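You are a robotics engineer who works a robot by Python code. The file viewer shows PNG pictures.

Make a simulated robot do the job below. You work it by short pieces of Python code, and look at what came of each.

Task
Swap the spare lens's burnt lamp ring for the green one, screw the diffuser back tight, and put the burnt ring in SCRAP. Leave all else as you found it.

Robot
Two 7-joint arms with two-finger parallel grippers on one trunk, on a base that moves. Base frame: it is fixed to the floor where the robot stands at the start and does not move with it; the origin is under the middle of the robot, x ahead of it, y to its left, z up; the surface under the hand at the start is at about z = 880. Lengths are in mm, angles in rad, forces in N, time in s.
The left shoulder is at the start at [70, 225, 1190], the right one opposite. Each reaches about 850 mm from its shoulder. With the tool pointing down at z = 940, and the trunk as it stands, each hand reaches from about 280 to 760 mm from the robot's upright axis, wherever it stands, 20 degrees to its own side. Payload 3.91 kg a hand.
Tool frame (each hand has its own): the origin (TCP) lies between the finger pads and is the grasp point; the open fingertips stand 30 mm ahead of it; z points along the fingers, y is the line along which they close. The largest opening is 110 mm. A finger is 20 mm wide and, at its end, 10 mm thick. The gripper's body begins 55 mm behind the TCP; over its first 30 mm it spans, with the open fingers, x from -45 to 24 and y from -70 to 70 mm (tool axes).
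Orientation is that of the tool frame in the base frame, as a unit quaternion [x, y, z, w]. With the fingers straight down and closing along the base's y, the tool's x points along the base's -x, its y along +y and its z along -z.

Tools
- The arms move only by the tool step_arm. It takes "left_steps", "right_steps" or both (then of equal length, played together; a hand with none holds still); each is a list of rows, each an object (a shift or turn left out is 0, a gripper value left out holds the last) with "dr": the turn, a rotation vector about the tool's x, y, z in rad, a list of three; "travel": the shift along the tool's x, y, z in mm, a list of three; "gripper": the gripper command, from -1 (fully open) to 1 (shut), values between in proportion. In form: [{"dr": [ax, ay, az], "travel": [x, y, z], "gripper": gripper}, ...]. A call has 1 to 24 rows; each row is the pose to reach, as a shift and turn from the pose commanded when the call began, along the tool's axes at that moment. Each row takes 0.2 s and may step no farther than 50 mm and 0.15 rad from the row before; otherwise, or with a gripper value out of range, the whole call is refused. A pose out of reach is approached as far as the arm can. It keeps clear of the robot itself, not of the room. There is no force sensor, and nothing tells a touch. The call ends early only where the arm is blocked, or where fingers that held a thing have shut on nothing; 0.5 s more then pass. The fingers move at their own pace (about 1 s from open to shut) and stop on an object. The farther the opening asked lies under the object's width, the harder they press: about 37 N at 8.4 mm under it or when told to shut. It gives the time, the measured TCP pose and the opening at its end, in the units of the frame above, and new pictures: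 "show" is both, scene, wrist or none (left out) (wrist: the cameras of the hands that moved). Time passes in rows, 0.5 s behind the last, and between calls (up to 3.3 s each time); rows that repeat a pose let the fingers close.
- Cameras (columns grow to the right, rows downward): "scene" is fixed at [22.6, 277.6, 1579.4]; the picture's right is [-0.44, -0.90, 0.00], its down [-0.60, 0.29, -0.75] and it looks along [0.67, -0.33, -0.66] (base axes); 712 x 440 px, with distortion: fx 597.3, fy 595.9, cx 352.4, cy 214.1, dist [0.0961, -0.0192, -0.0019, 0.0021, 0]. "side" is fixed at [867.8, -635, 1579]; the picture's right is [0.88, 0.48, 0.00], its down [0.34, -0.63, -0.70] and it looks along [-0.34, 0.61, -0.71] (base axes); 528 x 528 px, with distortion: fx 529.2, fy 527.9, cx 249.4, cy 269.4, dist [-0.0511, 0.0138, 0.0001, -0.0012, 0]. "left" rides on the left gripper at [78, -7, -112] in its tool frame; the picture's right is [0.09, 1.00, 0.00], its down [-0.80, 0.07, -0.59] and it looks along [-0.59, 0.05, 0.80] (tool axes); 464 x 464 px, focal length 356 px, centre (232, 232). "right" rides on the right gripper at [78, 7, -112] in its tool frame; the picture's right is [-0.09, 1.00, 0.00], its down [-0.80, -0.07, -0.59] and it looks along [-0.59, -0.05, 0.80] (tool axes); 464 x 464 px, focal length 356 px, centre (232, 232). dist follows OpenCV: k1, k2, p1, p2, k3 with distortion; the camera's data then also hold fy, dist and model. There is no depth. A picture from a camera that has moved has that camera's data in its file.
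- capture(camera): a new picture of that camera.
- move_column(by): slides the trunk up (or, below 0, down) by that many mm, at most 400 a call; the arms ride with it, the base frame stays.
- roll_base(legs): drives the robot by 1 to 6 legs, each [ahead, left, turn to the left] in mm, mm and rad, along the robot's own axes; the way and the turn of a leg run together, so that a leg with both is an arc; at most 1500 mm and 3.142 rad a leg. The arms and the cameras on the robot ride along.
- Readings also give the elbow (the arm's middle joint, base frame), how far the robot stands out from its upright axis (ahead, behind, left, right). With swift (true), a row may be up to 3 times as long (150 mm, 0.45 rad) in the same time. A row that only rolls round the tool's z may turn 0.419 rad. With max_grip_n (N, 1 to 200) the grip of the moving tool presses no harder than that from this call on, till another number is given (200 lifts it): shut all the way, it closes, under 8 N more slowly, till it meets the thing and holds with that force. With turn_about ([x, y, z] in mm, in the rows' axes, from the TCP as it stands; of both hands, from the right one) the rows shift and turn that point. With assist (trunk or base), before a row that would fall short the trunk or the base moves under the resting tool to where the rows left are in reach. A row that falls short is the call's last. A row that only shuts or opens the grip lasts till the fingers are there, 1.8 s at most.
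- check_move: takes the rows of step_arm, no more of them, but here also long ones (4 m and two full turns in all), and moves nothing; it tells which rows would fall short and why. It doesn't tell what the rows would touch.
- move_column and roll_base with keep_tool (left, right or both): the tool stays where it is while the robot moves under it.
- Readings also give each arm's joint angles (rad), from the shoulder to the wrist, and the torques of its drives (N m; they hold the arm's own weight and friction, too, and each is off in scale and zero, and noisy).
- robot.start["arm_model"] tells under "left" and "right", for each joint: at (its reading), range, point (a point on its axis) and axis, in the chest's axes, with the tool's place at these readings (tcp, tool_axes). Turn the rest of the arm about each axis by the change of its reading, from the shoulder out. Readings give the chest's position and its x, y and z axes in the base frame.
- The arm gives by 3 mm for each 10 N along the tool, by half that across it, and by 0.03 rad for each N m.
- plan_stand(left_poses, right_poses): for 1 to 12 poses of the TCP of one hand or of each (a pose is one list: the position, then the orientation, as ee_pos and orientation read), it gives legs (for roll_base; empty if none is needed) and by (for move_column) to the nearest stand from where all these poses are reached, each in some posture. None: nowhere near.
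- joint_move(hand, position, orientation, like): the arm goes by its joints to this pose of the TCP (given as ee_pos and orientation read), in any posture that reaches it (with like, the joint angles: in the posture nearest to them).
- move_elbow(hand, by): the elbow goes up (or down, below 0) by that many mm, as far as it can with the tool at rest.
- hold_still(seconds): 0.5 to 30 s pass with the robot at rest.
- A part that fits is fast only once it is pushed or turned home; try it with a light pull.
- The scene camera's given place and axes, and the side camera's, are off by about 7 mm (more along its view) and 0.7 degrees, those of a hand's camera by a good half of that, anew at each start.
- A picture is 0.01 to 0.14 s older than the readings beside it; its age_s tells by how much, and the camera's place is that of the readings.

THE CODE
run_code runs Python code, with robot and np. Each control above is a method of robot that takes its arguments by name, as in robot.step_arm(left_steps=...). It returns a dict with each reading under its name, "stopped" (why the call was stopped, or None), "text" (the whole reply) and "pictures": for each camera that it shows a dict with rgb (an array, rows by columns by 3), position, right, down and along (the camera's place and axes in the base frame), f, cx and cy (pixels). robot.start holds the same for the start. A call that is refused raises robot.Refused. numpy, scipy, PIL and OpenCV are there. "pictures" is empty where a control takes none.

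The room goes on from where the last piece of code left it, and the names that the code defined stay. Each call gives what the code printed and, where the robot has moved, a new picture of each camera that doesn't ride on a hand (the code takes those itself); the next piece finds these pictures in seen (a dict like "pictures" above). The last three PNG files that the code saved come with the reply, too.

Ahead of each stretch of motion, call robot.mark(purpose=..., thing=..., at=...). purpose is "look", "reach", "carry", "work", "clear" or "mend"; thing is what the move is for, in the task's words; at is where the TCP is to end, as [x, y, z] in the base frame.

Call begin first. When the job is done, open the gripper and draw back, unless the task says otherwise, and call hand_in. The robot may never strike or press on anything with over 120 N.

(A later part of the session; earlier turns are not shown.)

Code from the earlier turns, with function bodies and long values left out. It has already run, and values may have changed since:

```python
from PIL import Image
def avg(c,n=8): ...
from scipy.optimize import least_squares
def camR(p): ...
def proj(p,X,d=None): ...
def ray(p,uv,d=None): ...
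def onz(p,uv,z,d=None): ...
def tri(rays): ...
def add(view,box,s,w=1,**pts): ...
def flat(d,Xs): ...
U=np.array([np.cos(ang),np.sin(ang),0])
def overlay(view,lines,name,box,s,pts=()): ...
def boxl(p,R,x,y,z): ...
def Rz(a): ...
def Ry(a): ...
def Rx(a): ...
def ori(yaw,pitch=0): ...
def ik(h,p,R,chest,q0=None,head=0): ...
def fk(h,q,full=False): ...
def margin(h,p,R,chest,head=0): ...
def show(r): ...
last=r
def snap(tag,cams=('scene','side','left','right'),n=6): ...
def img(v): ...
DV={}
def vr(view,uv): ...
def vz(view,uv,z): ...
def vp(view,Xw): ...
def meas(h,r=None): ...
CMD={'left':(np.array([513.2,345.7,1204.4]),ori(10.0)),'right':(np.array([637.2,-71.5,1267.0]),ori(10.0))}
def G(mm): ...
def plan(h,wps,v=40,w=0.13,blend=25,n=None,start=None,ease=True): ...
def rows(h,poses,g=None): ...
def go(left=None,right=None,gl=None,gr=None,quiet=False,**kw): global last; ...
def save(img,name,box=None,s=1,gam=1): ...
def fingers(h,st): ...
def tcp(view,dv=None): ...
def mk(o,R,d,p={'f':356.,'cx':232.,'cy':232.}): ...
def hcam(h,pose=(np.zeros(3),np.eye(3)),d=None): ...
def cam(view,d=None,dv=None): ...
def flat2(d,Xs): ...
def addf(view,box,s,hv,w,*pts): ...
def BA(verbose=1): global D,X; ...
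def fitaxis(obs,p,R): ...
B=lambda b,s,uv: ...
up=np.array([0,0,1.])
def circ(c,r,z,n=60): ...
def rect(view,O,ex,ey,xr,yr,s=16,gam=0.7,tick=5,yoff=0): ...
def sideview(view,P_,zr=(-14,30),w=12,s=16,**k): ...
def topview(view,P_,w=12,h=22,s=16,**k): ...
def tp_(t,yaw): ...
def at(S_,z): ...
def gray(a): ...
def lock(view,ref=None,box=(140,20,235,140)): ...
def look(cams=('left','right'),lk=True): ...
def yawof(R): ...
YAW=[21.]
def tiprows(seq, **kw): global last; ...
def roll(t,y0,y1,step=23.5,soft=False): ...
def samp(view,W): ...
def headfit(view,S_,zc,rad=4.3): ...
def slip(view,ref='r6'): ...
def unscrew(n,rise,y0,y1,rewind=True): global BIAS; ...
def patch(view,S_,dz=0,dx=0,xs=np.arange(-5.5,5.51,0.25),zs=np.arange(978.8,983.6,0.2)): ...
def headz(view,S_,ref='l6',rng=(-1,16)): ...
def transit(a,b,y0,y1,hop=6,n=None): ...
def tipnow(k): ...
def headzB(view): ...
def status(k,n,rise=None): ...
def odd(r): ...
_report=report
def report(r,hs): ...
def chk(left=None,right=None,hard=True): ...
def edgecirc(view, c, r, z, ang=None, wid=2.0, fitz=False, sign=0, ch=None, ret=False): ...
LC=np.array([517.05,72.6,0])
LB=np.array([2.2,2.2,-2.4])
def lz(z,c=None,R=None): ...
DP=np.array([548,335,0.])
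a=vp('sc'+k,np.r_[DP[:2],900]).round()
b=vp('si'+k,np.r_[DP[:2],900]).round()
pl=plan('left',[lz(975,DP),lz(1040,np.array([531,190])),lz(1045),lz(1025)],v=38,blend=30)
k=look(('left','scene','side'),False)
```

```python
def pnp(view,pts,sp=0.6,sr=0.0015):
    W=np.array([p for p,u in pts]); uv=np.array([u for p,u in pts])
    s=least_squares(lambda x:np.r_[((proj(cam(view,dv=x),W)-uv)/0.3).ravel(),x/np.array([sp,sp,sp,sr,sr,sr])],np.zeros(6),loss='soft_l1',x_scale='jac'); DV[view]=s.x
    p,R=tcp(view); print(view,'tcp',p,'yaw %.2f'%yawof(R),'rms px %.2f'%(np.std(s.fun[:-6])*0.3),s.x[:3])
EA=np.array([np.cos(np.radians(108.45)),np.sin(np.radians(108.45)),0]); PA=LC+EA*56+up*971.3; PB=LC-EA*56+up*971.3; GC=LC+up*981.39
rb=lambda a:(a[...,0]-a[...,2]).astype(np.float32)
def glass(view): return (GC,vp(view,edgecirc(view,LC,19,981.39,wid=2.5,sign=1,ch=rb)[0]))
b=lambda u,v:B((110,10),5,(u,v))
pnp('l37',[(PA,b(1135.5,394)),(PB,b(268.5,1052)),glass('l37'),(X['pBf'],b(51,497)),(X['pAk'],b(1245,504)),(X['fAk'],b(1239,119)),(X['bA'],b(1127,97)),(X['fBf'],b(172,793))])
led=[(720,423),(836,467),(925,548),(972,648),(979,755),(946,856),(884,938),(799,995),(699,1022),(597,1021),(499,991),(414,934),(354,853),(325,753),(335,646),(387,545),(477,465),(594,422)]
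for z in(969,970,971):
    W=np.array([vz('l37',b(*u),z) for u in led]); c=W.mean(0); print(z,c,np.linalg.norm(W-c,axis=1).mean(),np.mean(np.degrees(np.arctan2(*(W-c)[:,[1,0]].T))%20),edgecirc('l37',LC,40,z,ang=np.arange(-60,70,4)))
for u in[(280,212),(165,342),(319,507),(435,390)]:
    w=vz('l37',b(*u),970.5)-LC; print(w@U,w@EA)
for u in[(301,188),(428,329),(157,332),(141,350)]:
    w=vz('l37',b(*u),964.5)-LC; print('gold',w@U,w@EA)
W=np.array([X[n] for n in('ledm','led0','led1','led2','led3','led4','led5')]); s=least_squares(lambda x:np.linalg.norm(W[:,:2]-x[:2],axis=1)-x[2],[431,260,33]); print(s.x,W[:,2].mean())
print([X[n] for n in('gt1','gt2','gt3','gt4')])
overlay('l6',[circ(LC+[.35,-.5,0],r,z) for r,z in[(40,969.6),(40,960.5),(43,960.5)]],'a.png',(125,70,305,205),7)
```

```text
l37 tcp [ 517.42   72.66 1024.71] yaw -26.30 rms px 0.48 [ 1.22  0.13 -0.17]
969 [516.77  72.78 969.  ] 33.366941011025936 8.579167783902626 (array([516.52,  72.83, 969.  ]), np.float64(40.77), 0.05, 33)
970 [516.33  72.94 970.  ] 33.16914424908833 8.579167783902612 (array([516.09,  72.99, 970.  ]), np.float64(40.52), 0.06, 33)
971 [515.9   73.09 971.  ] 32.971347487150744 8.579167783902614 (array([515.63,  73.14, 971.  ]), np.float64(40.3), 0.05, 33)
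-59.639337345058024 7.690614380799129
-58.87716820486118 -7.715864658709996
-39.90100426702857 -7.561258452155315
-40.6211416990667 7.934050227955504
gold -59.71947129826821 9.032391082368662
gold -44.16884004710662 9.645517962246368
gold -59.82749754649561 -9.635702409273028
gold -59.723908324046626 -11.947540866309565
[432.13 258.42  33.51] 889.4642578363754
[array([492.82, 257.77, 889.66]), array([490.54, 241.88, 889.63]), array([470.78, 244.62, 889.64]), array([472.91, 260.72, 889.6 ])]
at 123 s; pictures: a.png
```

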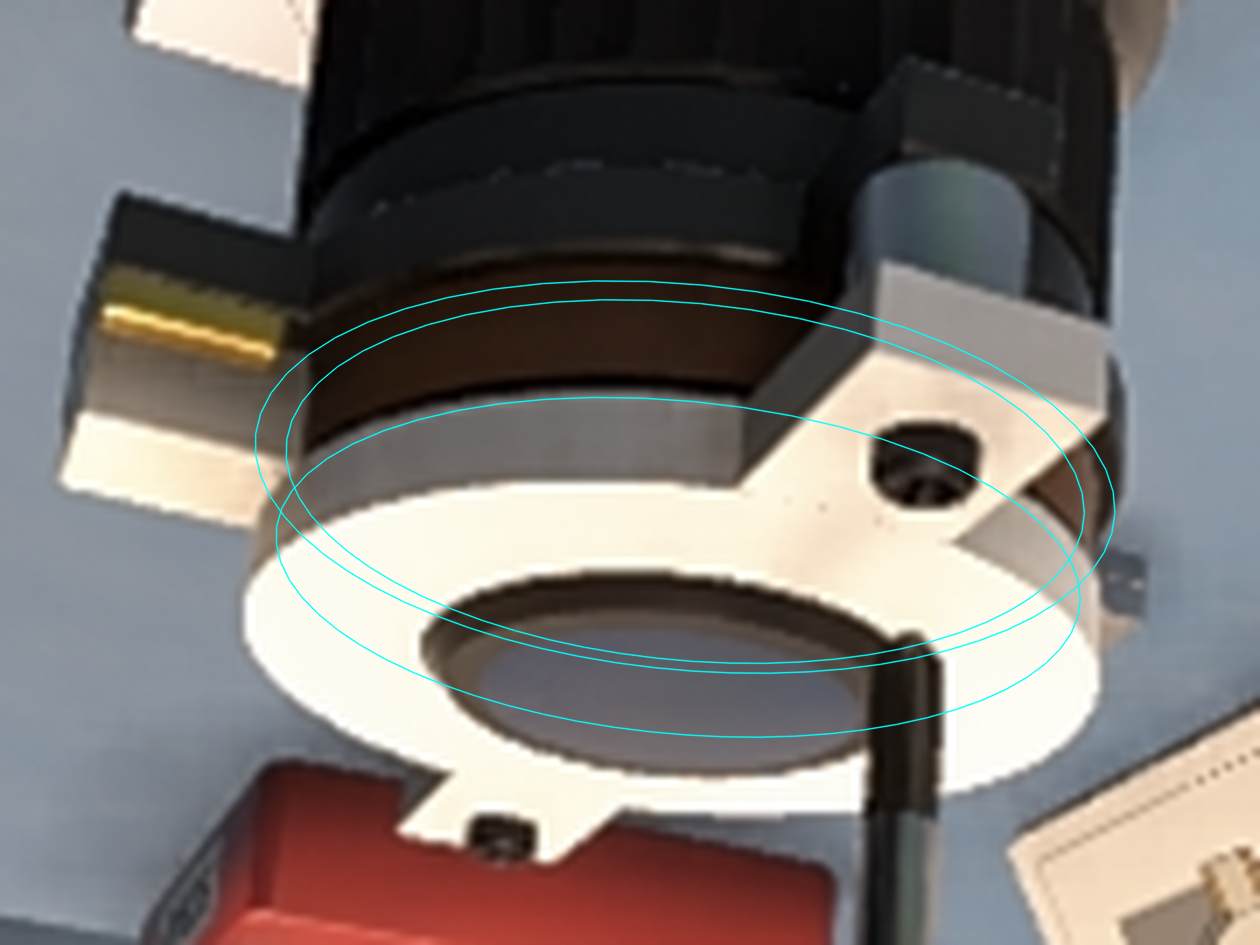

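```python
LB=LB-np.array([0.3,0.05,-0.2]); RD=ori(-26.6)
go([lz(1012),lz(998),lz(990)],gl=G(94))
k38=look(('left',),False)
go([CMD['left']],gl=1,max_grip_n=25)
k39=look(('left',),False)
robot.mark(purpose='work',thing='burnt lamp ring',at=[517.,72.6,998.])
go([lz(992),lz(995),lz(998)])
k=look(('left','scene','side'),False)
save(np.vstack([save(img('l'+v),None,(80,30,440,280),3.2,0.7) for v in(k39,k)]),'a.png')
```

```text
t 123.4 stopped None chest [74.1, 17.3, 1280.6]
  left [517.   71.3 989.1] err [-1.95 -3.45  1.3 ] deg [0.08 0.33 0.36] open 94.2 
    q [1.838, 0.096, -1.972, 1.595, -1.19, 0.258, 2.431] tau [17.59, 1.39, 8.11, -1.36, -0.05, -0.08, -0.03]
view 38
t 124.8 stopped None chest [74.2, 17.3, 1280.6]
  left [517.   73.  989.6] err [-1.95 -1.75  1.8 ] deg [0.14 0.09 0.  ] open 85.6 
    q [1.838, 0.096, -1.972, 1.599, -1.189, 0.251, 2.428] tau [16.66, 1.69, 7.93, -0.75, -0.29, 0.14, -0.02]
view 39
t 125.8 stopped None chest [76.7, 16.1, 1280.4]
  left [517.   73.  989.6] err [-1.95 -1.75 -6.2 ] deg [0.25 0.06 0.  ] open 85.6 
    q [1.857, 0.096, -1.99, 1.616, -1.168, 0.262, 2.443] tau [24.12, 3.21, 11.89, -3.27, -1.29, 0.24, -0.1]
view 40
at 126 s; pictures: scene, side, a.png
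```

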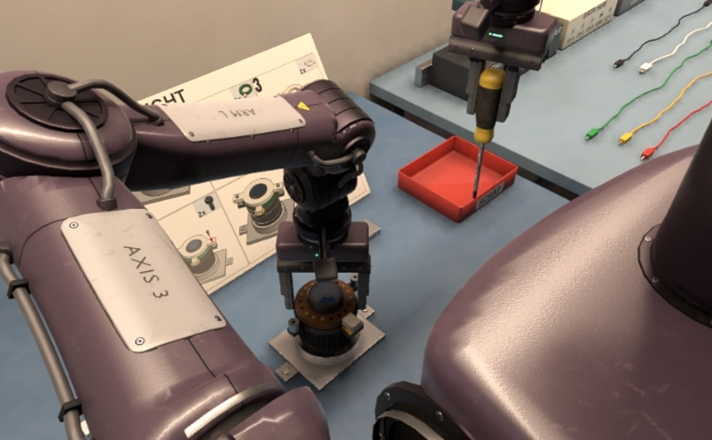

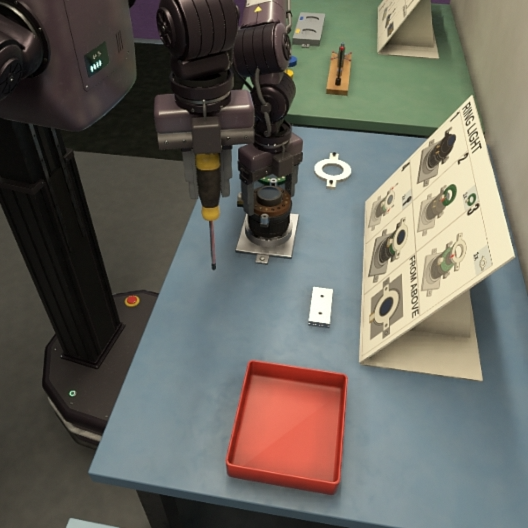

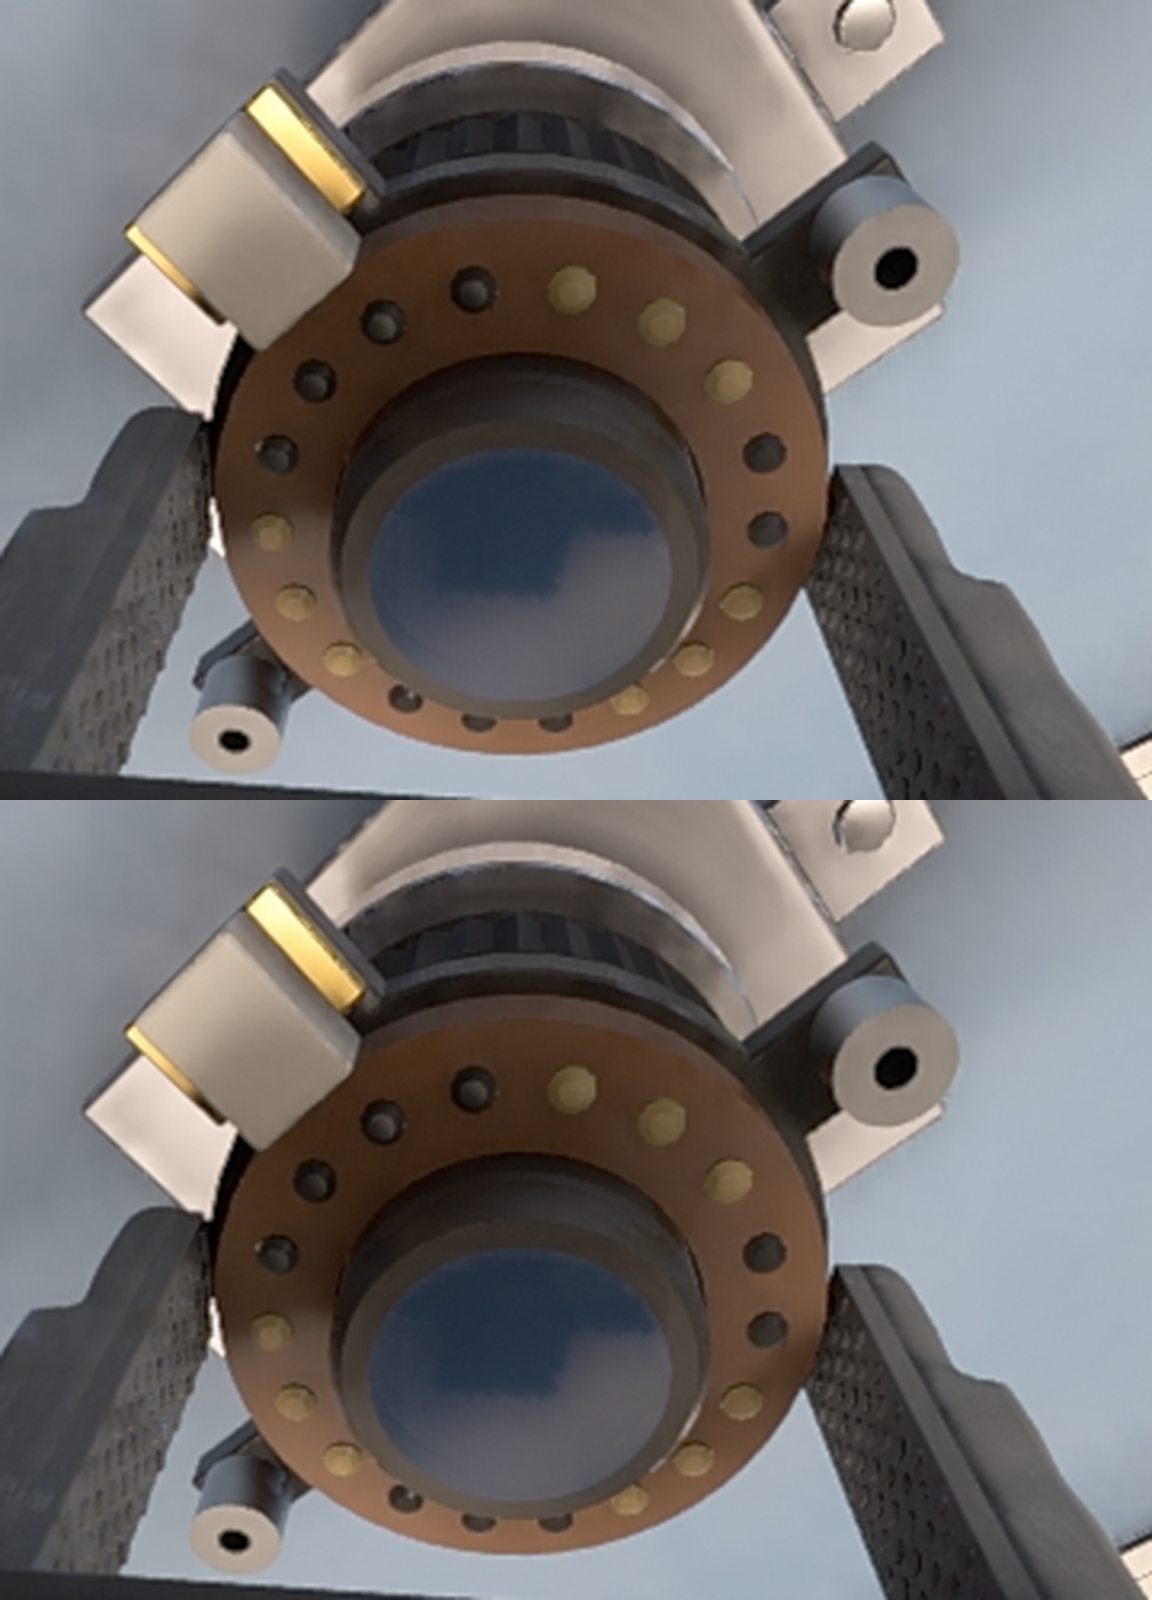

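```python
b=lambda u,v:B((80,30),3.2,(u,v))
pnp('l39',[(PA,b(896,267)),(PB,b(235,740)),glass('l39'),(X['pBf'],b(83,312)),(X['pAk'],b(946,311)),(X['fAk'],b(945,39))])
for z in(958,960,962): print(edgecirc('l39',LC,43.5,z,ang=np.arange(125,180,3),wid=1.5))
for z in(967,968,969): print(edgecirc('l39',LC,41,z,ang=np.arange(-60,60,3),wid=1.5))
p,R=tcp('l39'); o=42.8; F=boxl(p,R,(-10,10),(o,o+10),(0,30))+boxl(p,R,(-10,10),(-o-10,-o),(0,30))
save(np.hstack([save(img('l40'),None,(120,120,180,230),10,0.55),save(img('l40'),None,(305,130,365,240),10,0.55)]),'a.png')
a=np.hstack([overlay('sc40',F+[circ(LC,41,968),circ(LC,44,959)],None,(275,270,375,345),7),overlay('si40',F+[circ(LC,41,968),circ(LC,44,959)],None,(230,180,300,232.5),10)[:525]]) if 0 else None
save(np.vstack([np.hstack([save(img('sc40'),None,(275,270,375,340),7,0.6),save(img('si40'),None,(230,180,300,229),10,0.6)]),np.hstack([overlay('sc40',F+[circ(LC,41,968),circ(LC,44,959)],None,(275,270,375,340),7),overlay('si40',F+[circ(LC,41,968),circ(LC,44,959)],None,(230,180,300,229),10)])]),'b.png')
overlay('l6',[circ(LC+[.35,-.5,0],r,z)[12:34] for r,z in[(41,968),(41,959),(44,959)]],'c.png',(155,70,295,150),9); save(np.array(Image.open('c.png')),'c.png',gam=0.55)
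```

```text
l39 tcp [517.03  72.27 989.63] yaw -26.66 rms px 0.63 [ 0.54 -0.23  0.22]
(array([513.18,  73.46, 958.  ]), np.float64(40.22), 0.07, 19)
(array([512.3 ,  73.83, 960.  ]), np.float64(39.75), 0.06, 19)
(array([527.24,  71.44, 962.  ]), np.float64(52.17), 0.16, 19)
(array([517.81,  72.52, 967.  ]), np.float64(41.11), 0.04, 40)
(array([517.27,  72.73, 968.  ]), np.float64(40.8), 0.05, 40)
(array([516.75,  72.92, 969.  ]), np.float64(40.46), 0.04, 40)
at 126 s; pictures: a.png, b.png, c.png
```

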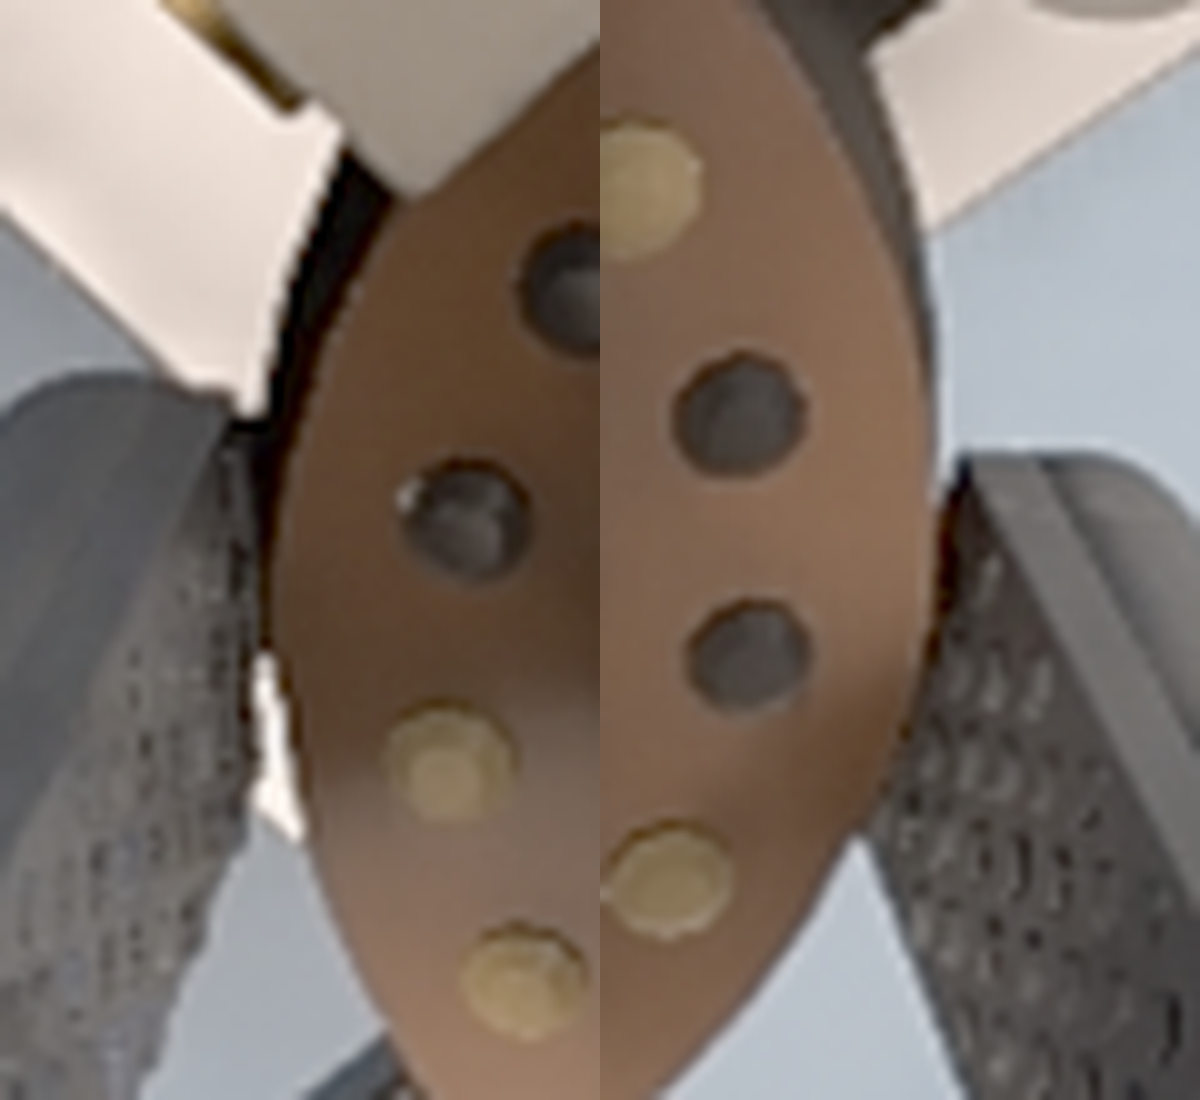

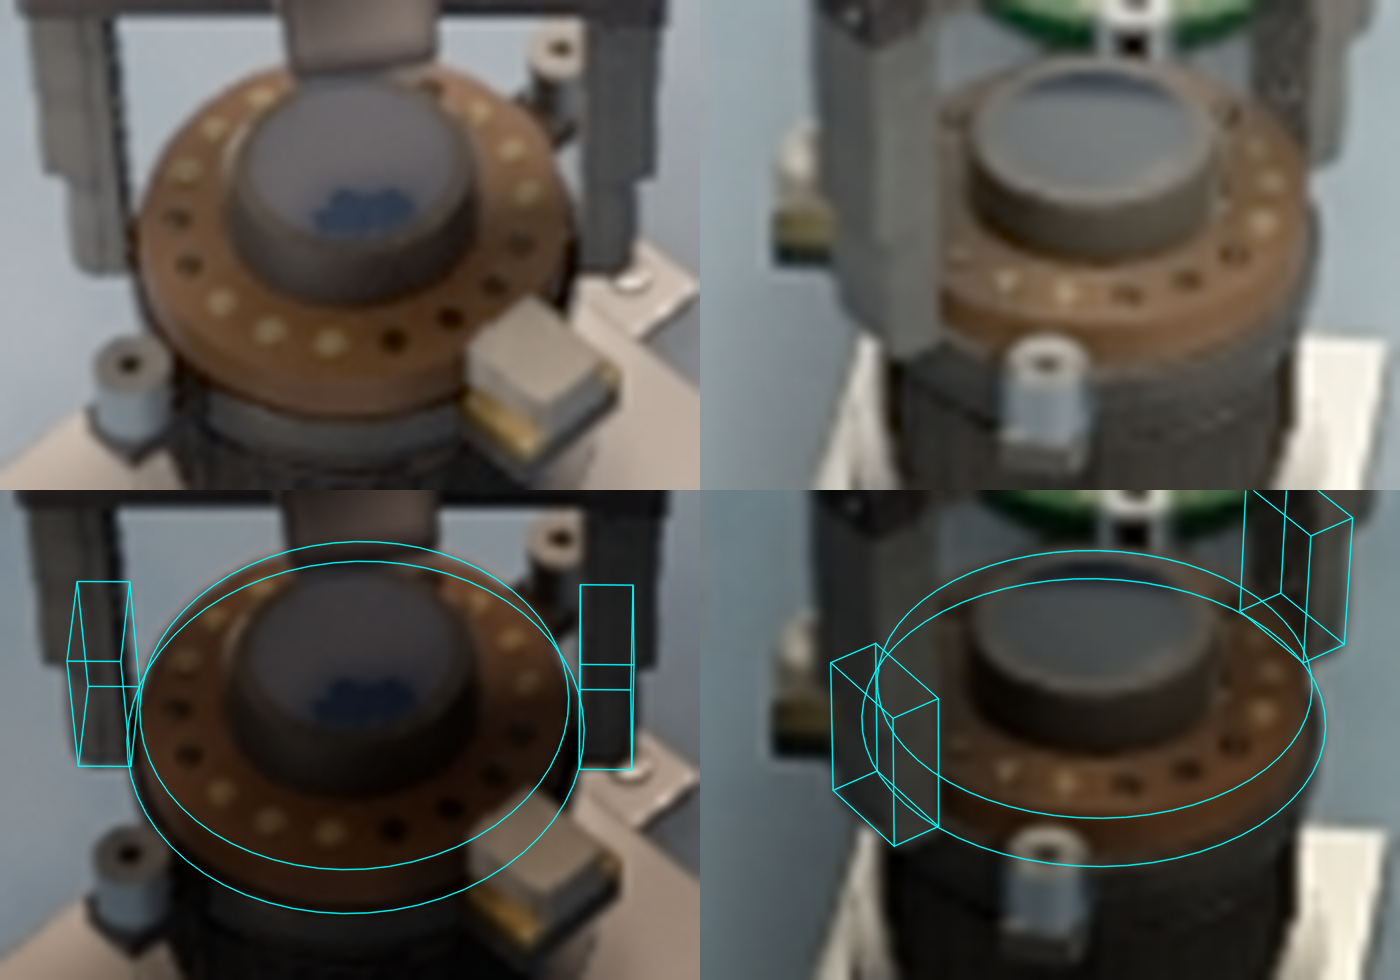

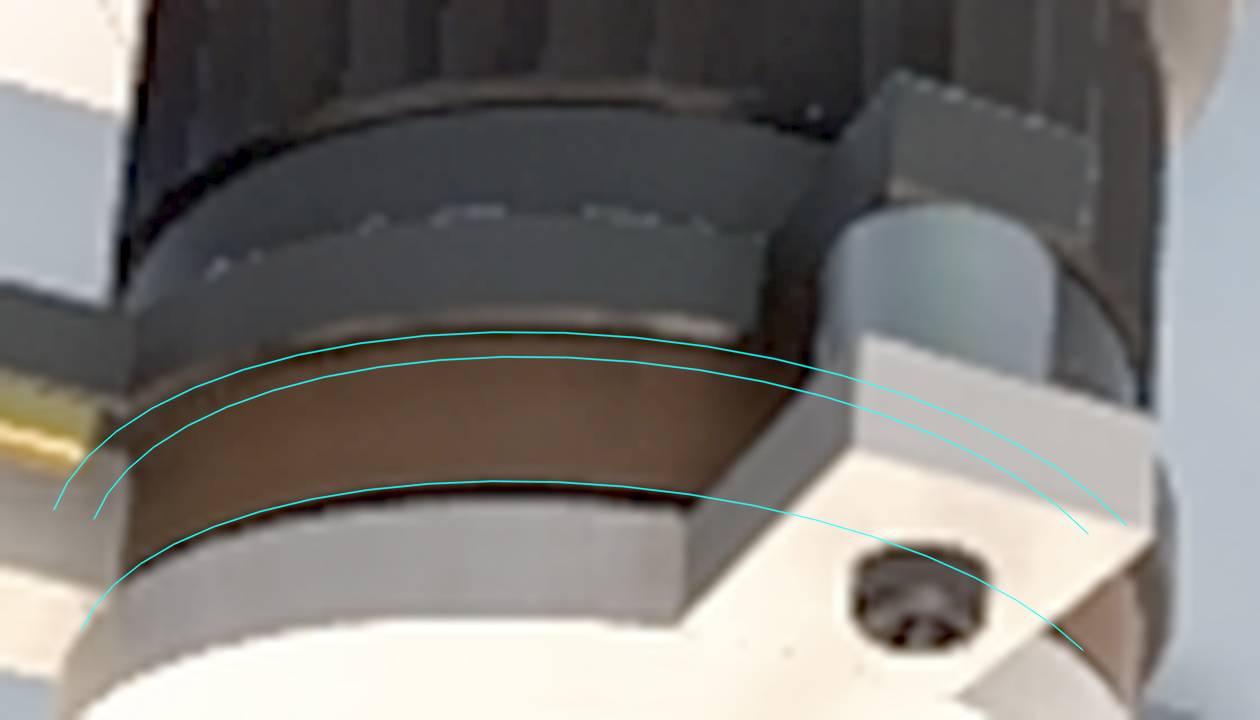

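```python
robot.mark(purpose='mend',thing='burnt lamp ring',at=[517.,72.6,993.5])
go([lz(992),lz(992),lz(993.7)],gl=[None,G(93),G(93)])
go([CMD['left']],gl=1)
k41=look(('left',),False)
if last['left_opening']<83:
    robot.mark(purpose='work',thing='burnt lamp ring',at=[517.,72.6,1001.])
    go([lz(996),lz(998.5),lz(1001)])
k=look(('left','scene','side'),False)
save(np.vstack([save(img('l'+v),None,(80,30,440,280),3.2,0.7) for v in(k41,k)]),'a.png')
```

```text
t 127.1 stopped None chest [74.7, 17.2, 1281.2]
  left [518.1  72.9 993.3] err [-0.85 -1.85  1.8 ] deg [0.25 0.06 0.  ] open 92.6 
    q [1.859, 0.093, -1.986, 1.602, -1.176, 0.272, 2.435] tau [17.28, 1.52, 7.87, -1.26, -0.17, 0.04, 0.0]
t 128.9 stopped None chest [74.5, 17.3, 1281.2]
  left [516.8  71.5 993. ] err [-2.15 -3.25  1.5 ] deg [ 0.3   0.28 -0.11] open 78.5 
    q [1.859, 0.093, -1.984, 1.602, -1.18, 0.272, 2.435] tau [17.17, 0.87, 7.92, -1.85, -0.23, 0.1, -0.06]
view 41
t 129.8 stopped None chest [74.5, 17.4, 1281.2]
  left [ 517.6   73.9 1001.1] err [-1.35 -0.85  2.3 ] deg [0.19 0.31 0.  ] open 78.3 
    q [1.869, 0.094, -1.974, 1.604, -1.19, 0.284, 2.433] tau [17.57, 1.05, 7.96, -2.33, -0.03, 0.0, -0.07]
view 42
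at 130 s; pictures: scene, side, a.png
```

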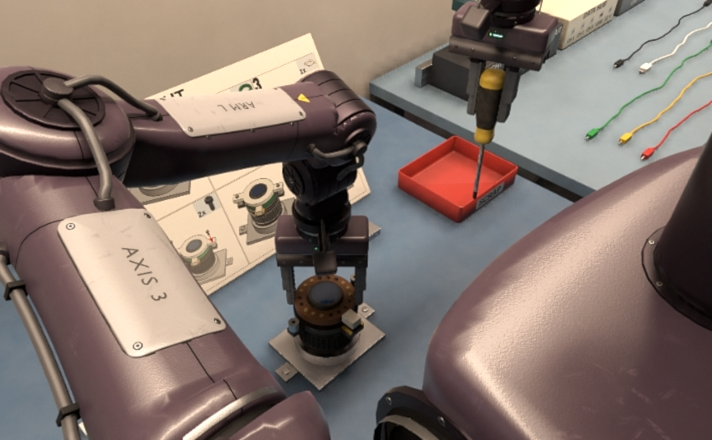

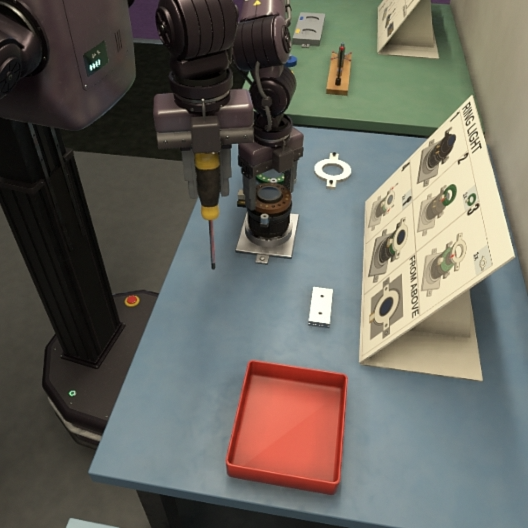

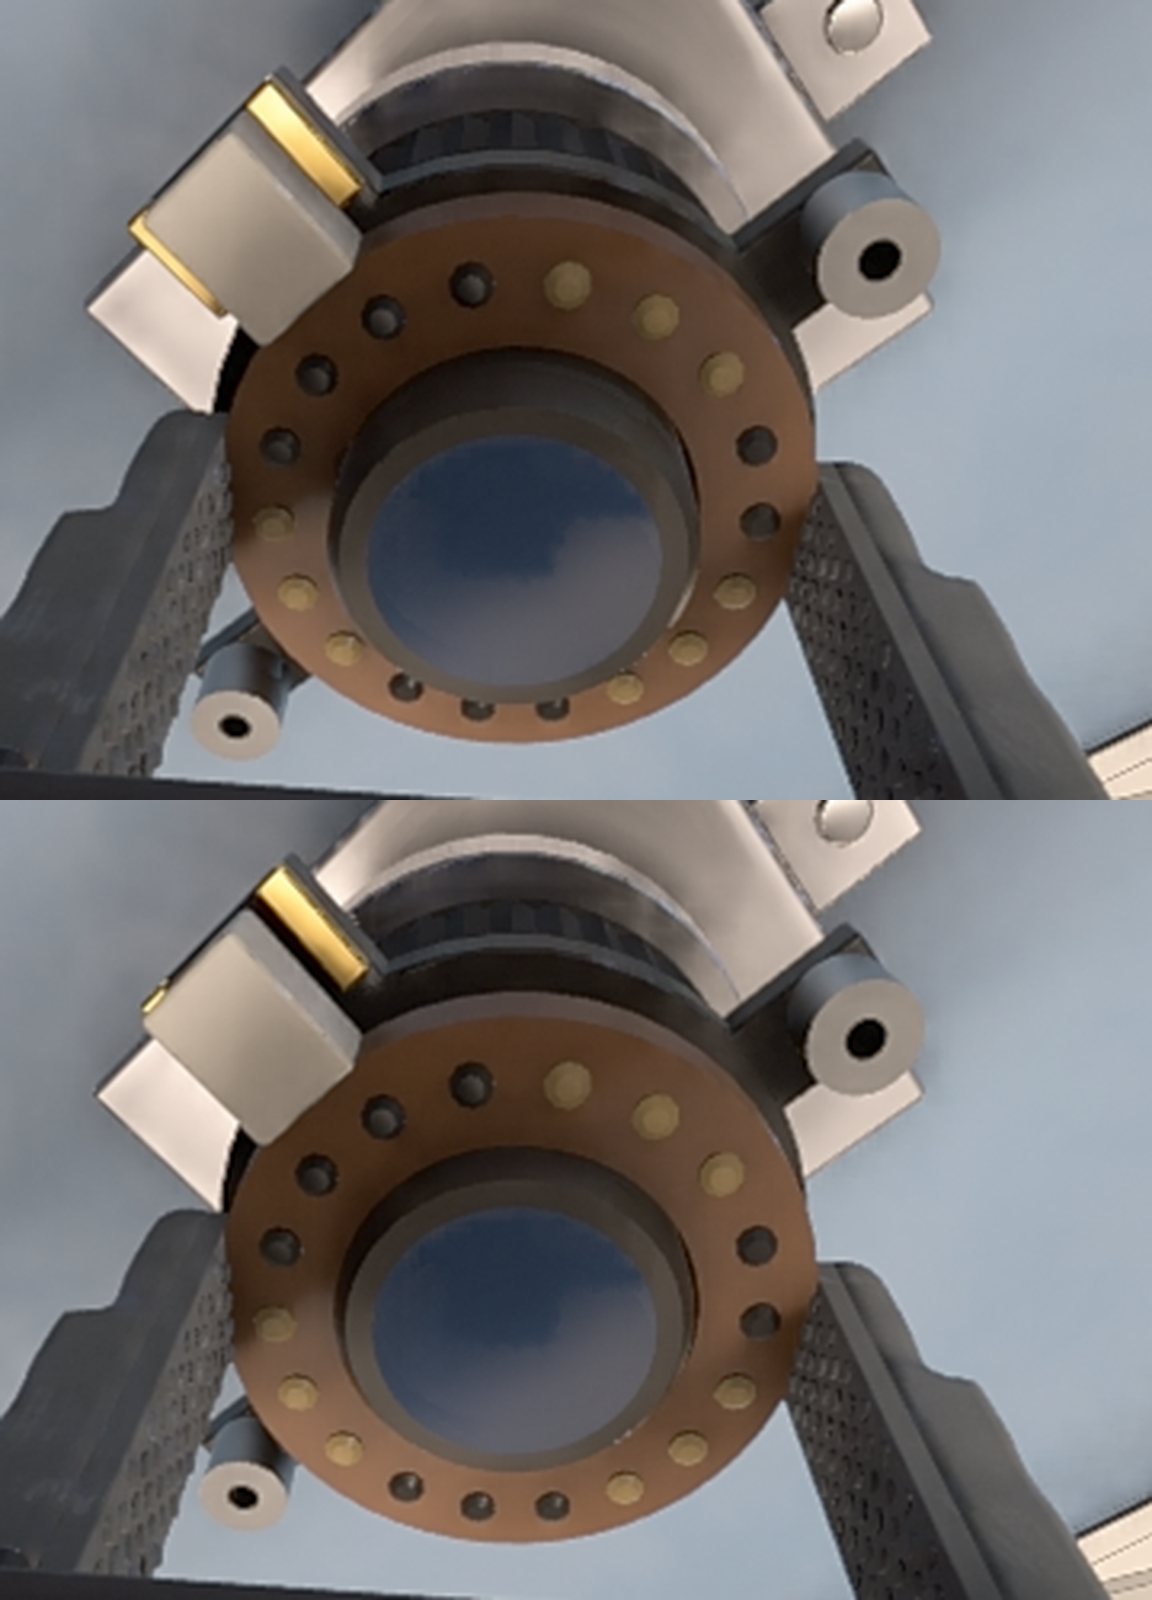

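```python
BINC=np.mean([X[n] for n in('binAf','binAk','binBf','binBk')],0); print(BINC)
for b_ in[(92,-75,-25),(92,-75,-28),(119,-66,-25)]:
    print(b_,[round(margin('left',p,ori(-42,pt),np.array([b_[0]+5,b_[1]-2,1276.]),b_[2])[0],2) for p,pt in[((733,-289,920),0),((728,-285,925),8)]])
robot.mark(purpose='carry',thing='burnt lamp ring',at=[730.,-287.,922.])
go([lz(1007),lz(1017),lz(1030),lz(1042)])
k=look(('left',),False)
HOME=(np.array(last['robot x, y, heading']),dict(CMD))
def rollb(leg):
    global last
    b0=np.array(last['robot x, y, heading']); r=robot.roll_base(legs=[leg]); last=r; b1=np.array(r['robot x, y, heading']); Q=Rz(np.degrees(b1[2]-b0[2]))
    for h in CMD: CMD[h]=(Q@(CMD[h][0]-np.r_[b0[:2],0])+np.r_[b1[:2],0],Q@CMD[h][1])
    YAW[0]+=np.degrees(b1[2]-b0[2]); print(b1); _report(r,['left','right']); print(odd(r))
rollb([35,-90,-0.65])
k=look(('left','scene','side'),False)
save(img('l43'),'a.png',(110,10,390,260),4,0.7)
```

```text
[ 737.9  -292.95  918.44]
(92, -75, -25) [np.float64(-0.26), np.float64(0.37)]
(92, -75, -28) [np.float64(-0.07), np.float64(0.42)]
(119, -66, -25) [np.float64(-0.03), np.float64(0.41)]
t 130.9 stopped None chest [74.2, 17.3, 1281.2]
  left [ 517.3   72.7 1042.8] err [-1.65 -2.05  3.  ] deg [ 0.28  0.17 -0.11] open 78.3 
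    q [1.936, 0.119, -1.915, 1.623, -1.257, 0.346, 2.426] tau [17.15, 1.21, 7.96, -2.54, -0.19, 0.1, -0.07]
view 43
[ 88.   -73.7   -0.47]
t 133.6 stopped None chest [94.8, -80.1, 1280.5]
  left [ 480.6 -301.7 1042.3] err [ 3.8  -4.22  2.5 ] deg [ 0.12  0.19 -0.01] open 78.3 
    q [1.936, 0.122, -1.913, 1.625, -1.253, 0.346, 2.426] tau [16.99, 2.13, 7.96, -1.88, -0.02, -0.07, -0.06]
  right [ 356.7 -528.4 1195.7] err [ 5.37 -6.3   0.7 ] deg [-0.24  0.09  0.14] open 28.9 
    q [2.728, 0.749, -2.498, 1.916, -1.337, 0.7, -2.712] tau [9.64, -6.48, 8.03, -4.37, -0.03, 0.22, 0.01]
[]
view 44
at 134 s; pictures: scene, side, a.png
```

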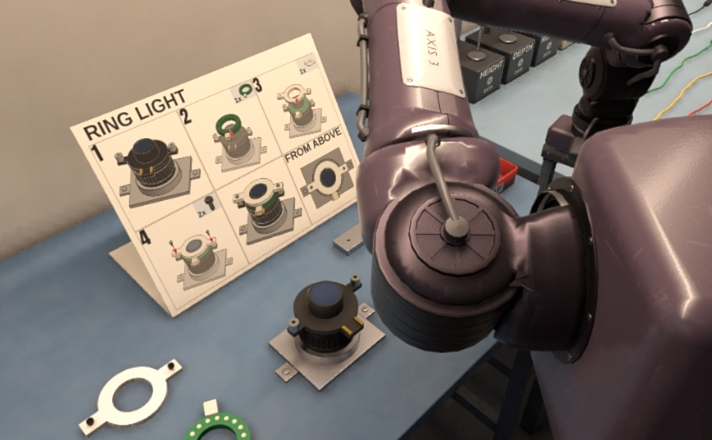

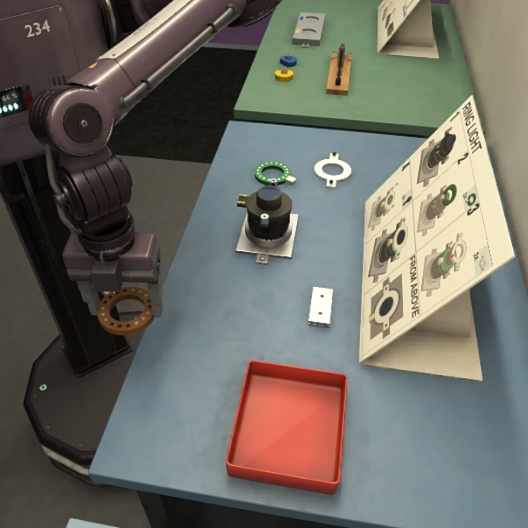

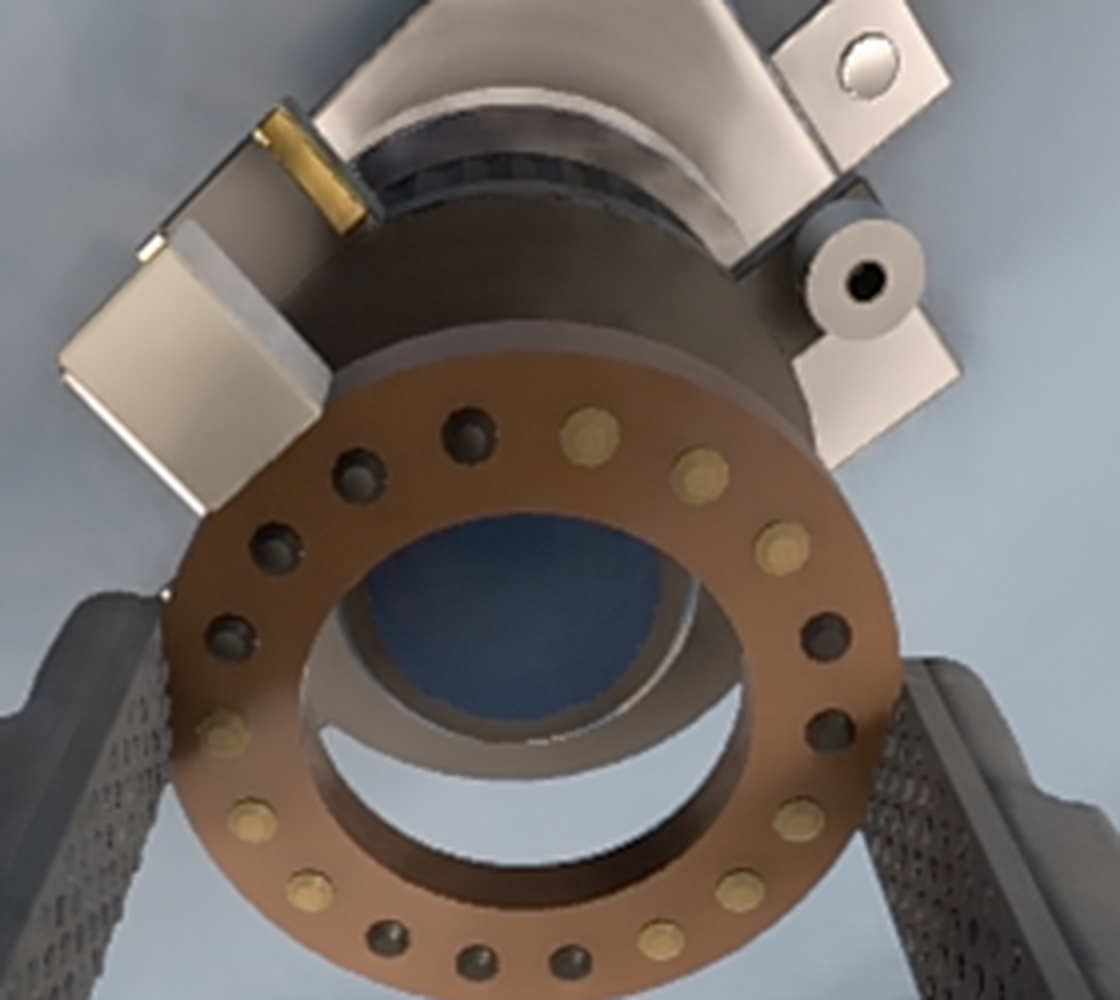

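```python
fl=tri([vr('sc0',B((320,130),6,(805,127))),vr('r0',(144,271)),vr('r1',(101/2.5,417/2.5))]); print(fl)
p,R=tcp('l44'); CMD['left']=(p+np.array([1.5,0,-2.3]),CMD['left'][1]); CMD['right']=(meas('right')[0]+np.array([1.5,0,-0.8]),CMD['right'][1])
Rb=Rz(-39)@Ry(-6)@Rz(39)@ori(-58); cb=np.array([737,-292.5,max(fl[0][2],882)+7]); pb=cb-Rb[:,2]*35.3+np.array([1.5,0,-2.3]); print(pb)
pl=plan('left',[(pb+np.array([-25,0,72]),Rb),(pb+up*45,Rb),(pb+up*10,Rb)],v=36,blend=30)+[(pb+up*3,Rb),(pb,Rb)]
chk(pl); print([p.round().tolist() for p,R in pl])
go(pl)
k=look(('left','scene','side'),False)
save(img('l'+k),'a.png',(0,0,464,300),2.5,0.8)
```

```text
(array([ 826.65, -346.58,  886.04]), [0.1499241724145519, 1.024913474181694, 1.165833841345616])
[ 735.63 -290.18  925.85]
12 rows: every row is in reach
[[499.0, -301.0, 1036.0], [532.0, -299.0, 1030.0], [565.0, -298.0, 1024.0], [599.0, -296.0, 1018.0], [632.0, -294.0, 1012.0], [665.0, -293.0, 1006.0], [698.0, -291.0, 999.0], [724.0, -290.0, 982.0], [735.0, -290.0, 953.0], [736.0, -290.0, 936.0], [736.0, -290.0, 929.0], [736.0, -290.0, 926.0]]
t 137.1 stopped None chest [94.4, -78.6, 1280.0]
  left [ 732.6 -289.7  927.5] err [-3.03  0.48  1.65] deg [-0.26  0.21 -0.13] open 78.3 
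    q [1.593, -0.017, -2.269, 0.627, -1.025, 0.51, 1.85] tau [23.0, -0.07, 3.72, -4.43, -0.01, 0.06, -0.03]
view 45
at 137 s; pictures: scene, side, a.png
```

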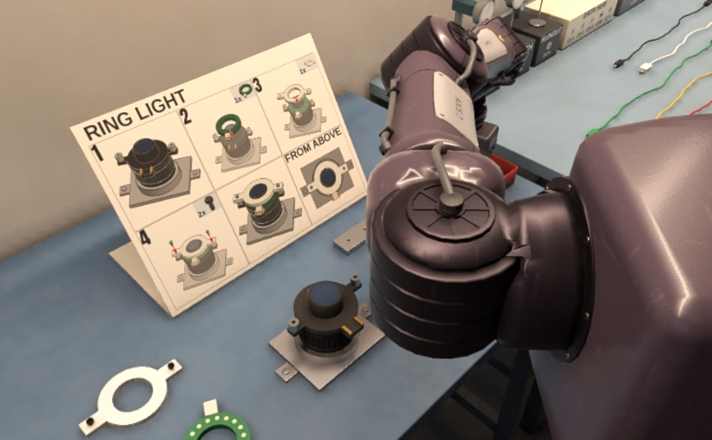

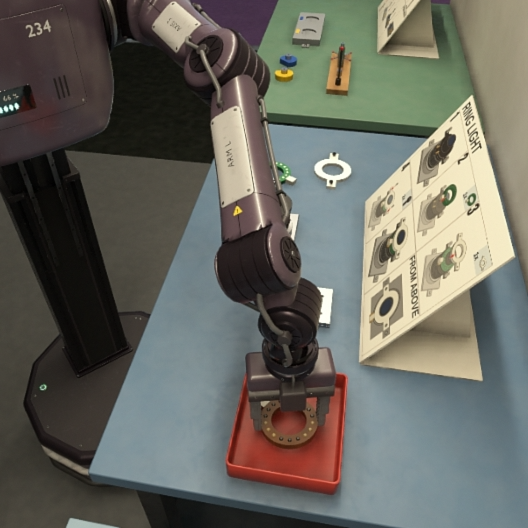

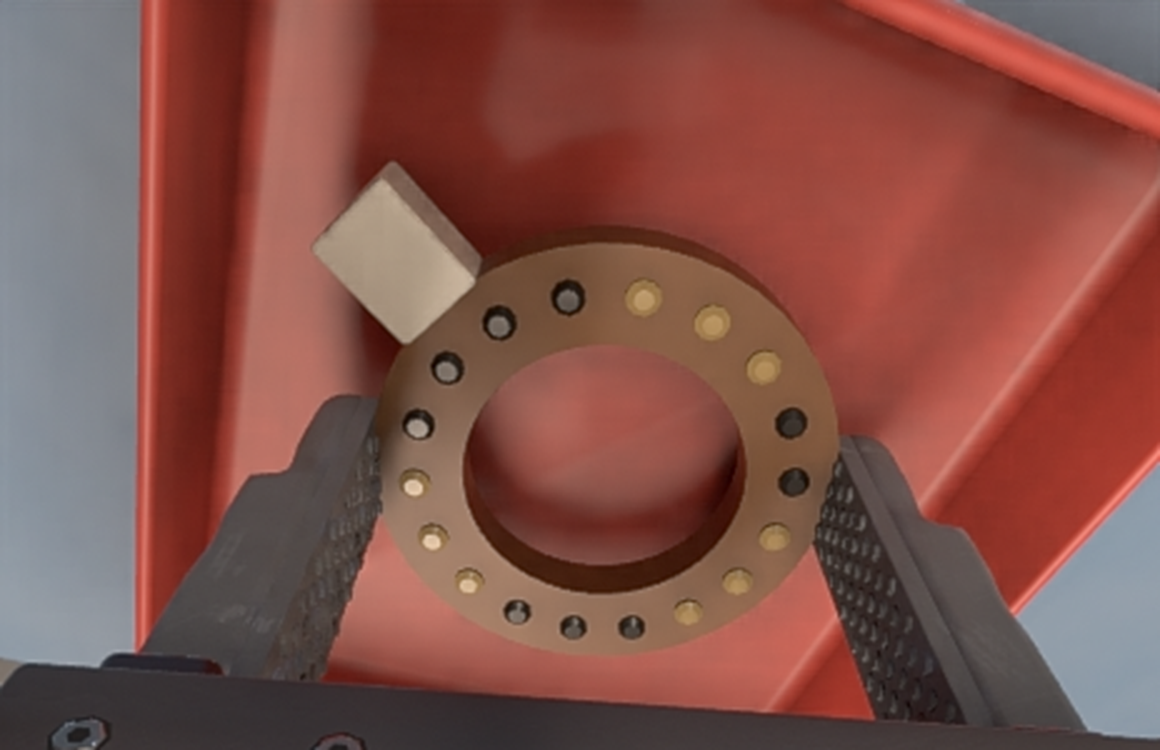

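```python
go([(pb-up*3.5,Rb),(pb-up*3.5,Rb)],gl=[None,G(92)],quiet=True)
GR=np.array([432.13,258.42,0]); b0=np.array(last['robot x, y, heading']); dh=np.degrees(b0[2]-HOME[0][2])
pre=Rz(dh)@(GR-np.r_[HOME[0][:2],0])+np.r_[b0[:2],1045]+np.array([5,-3,0]); print(pre,dh)
robot.mark(purpose='clear',thing='burnt lamp ring',at=list(map(float,pre)))
pl=plan('left',[(pb-Rb[:,2]*70,Rb),(pre,ori(126.75+dh))],v=36,w=0.27,blend=25)
chk(pl); print([p.round().tolist()+[round(yawof(R))] for p,R in pl])
go(pl,swift=True,gl=[None]*3+[G(100)])
robot.mark(purpose='reach',thing='green lamp ring',at=[432.,258.,915.])
rollb([-35,90,0.65])
k=look(('left','right','scene','side'),False)
save(img('l'+k),'a.png',(0,0,464,300),3,0.8)
```

```text
[ 523.84 -101.72 1045.  ] -37.242256683503506
13 rows: left hand would fall short: row 7, 8, 9, 10, 11, 12, 13 (row 7: joint 5, 7 at its end (1 is at the shoulder); short by 11.0 mm and 0.105 rad; another posture of the arm reaches the last pose; with assist the robot looks for a place from which the rows are in reach)
Traceback (most recent call last):
  File "code58", line 7, in <module>
    chk(pl); print([p.round().tolist()+[round(yawof(R))] for p,R in pl])
    ~~~^^^^
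  File "code45", line 7, in chk
    assert not hard or t.strip()=='every row is in reach'
           ^^^^^^^^^^^^^^^^^^^^^^^^^^^^^^^^^^^^^^^^^^^^^^
AssertionError
at 138 s; pictures: scene, side
```

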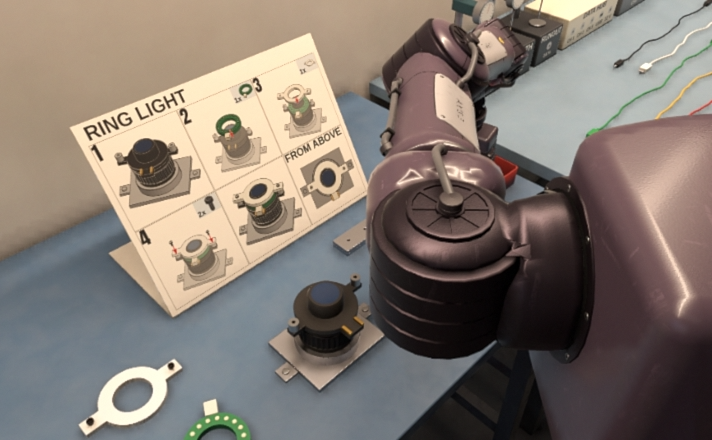

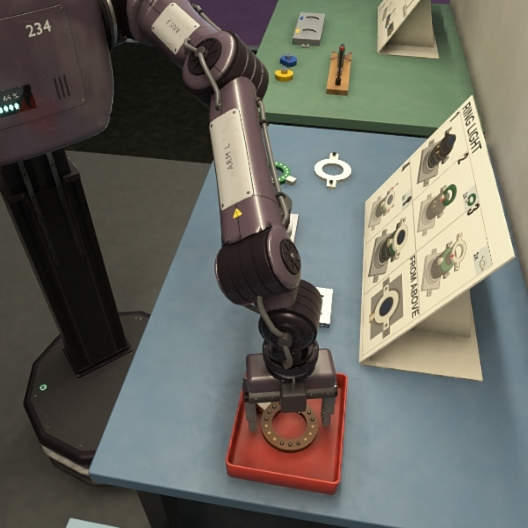

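```python
a=pb-Rb[:,2]*70; y1=-233.25+dh
pl=plan('left',[(a,Rb),((a+pre)/2,ori((-58+y1)/2)),(pre,ori(y1))],v=36,w=0.33,blend=25)
chk(pl); print([p.round().tolist()+[round(yawof(R))] for p,R in pl])
go(pl,swift=True,gl=[None]*3+[G(100)])
robot.mark(purpose='reach',thing='green lamp ring',at=[432.,258.,915.])
rollb([-35,90,0.65])
k=look(('left','right','scene','side'),False)
save(img('l'+k),'a.png',(0,0,464,300),3,0.8)
```

```text
15 rows: left hand would fall short: row 13, 14, 15 (row 13: joint 5, 7 at its end (1 is at the shoulder); short by 10.0 mm and 2.286 rad; another posture of the arm reaches the last pose; with assist the robot looks for a place from which the rows are in reach)
Traceback (most recent call last):
  File "code59", line 4, in <module>
    chk(pl); print([p.round().tolist()+[round(yawof(R))] for p,R in pl])
    ~~~^^^^
  File "code45", line 7, in chk
    assert not hard or t.strip()=='every row is in reach'
           ^^^^^^^^^^^^^^^^^^^^^^^^^^^^^^^^^^^^^^^^^^^^^^
AssertionError
at 138 s; pictures: scene, side
```

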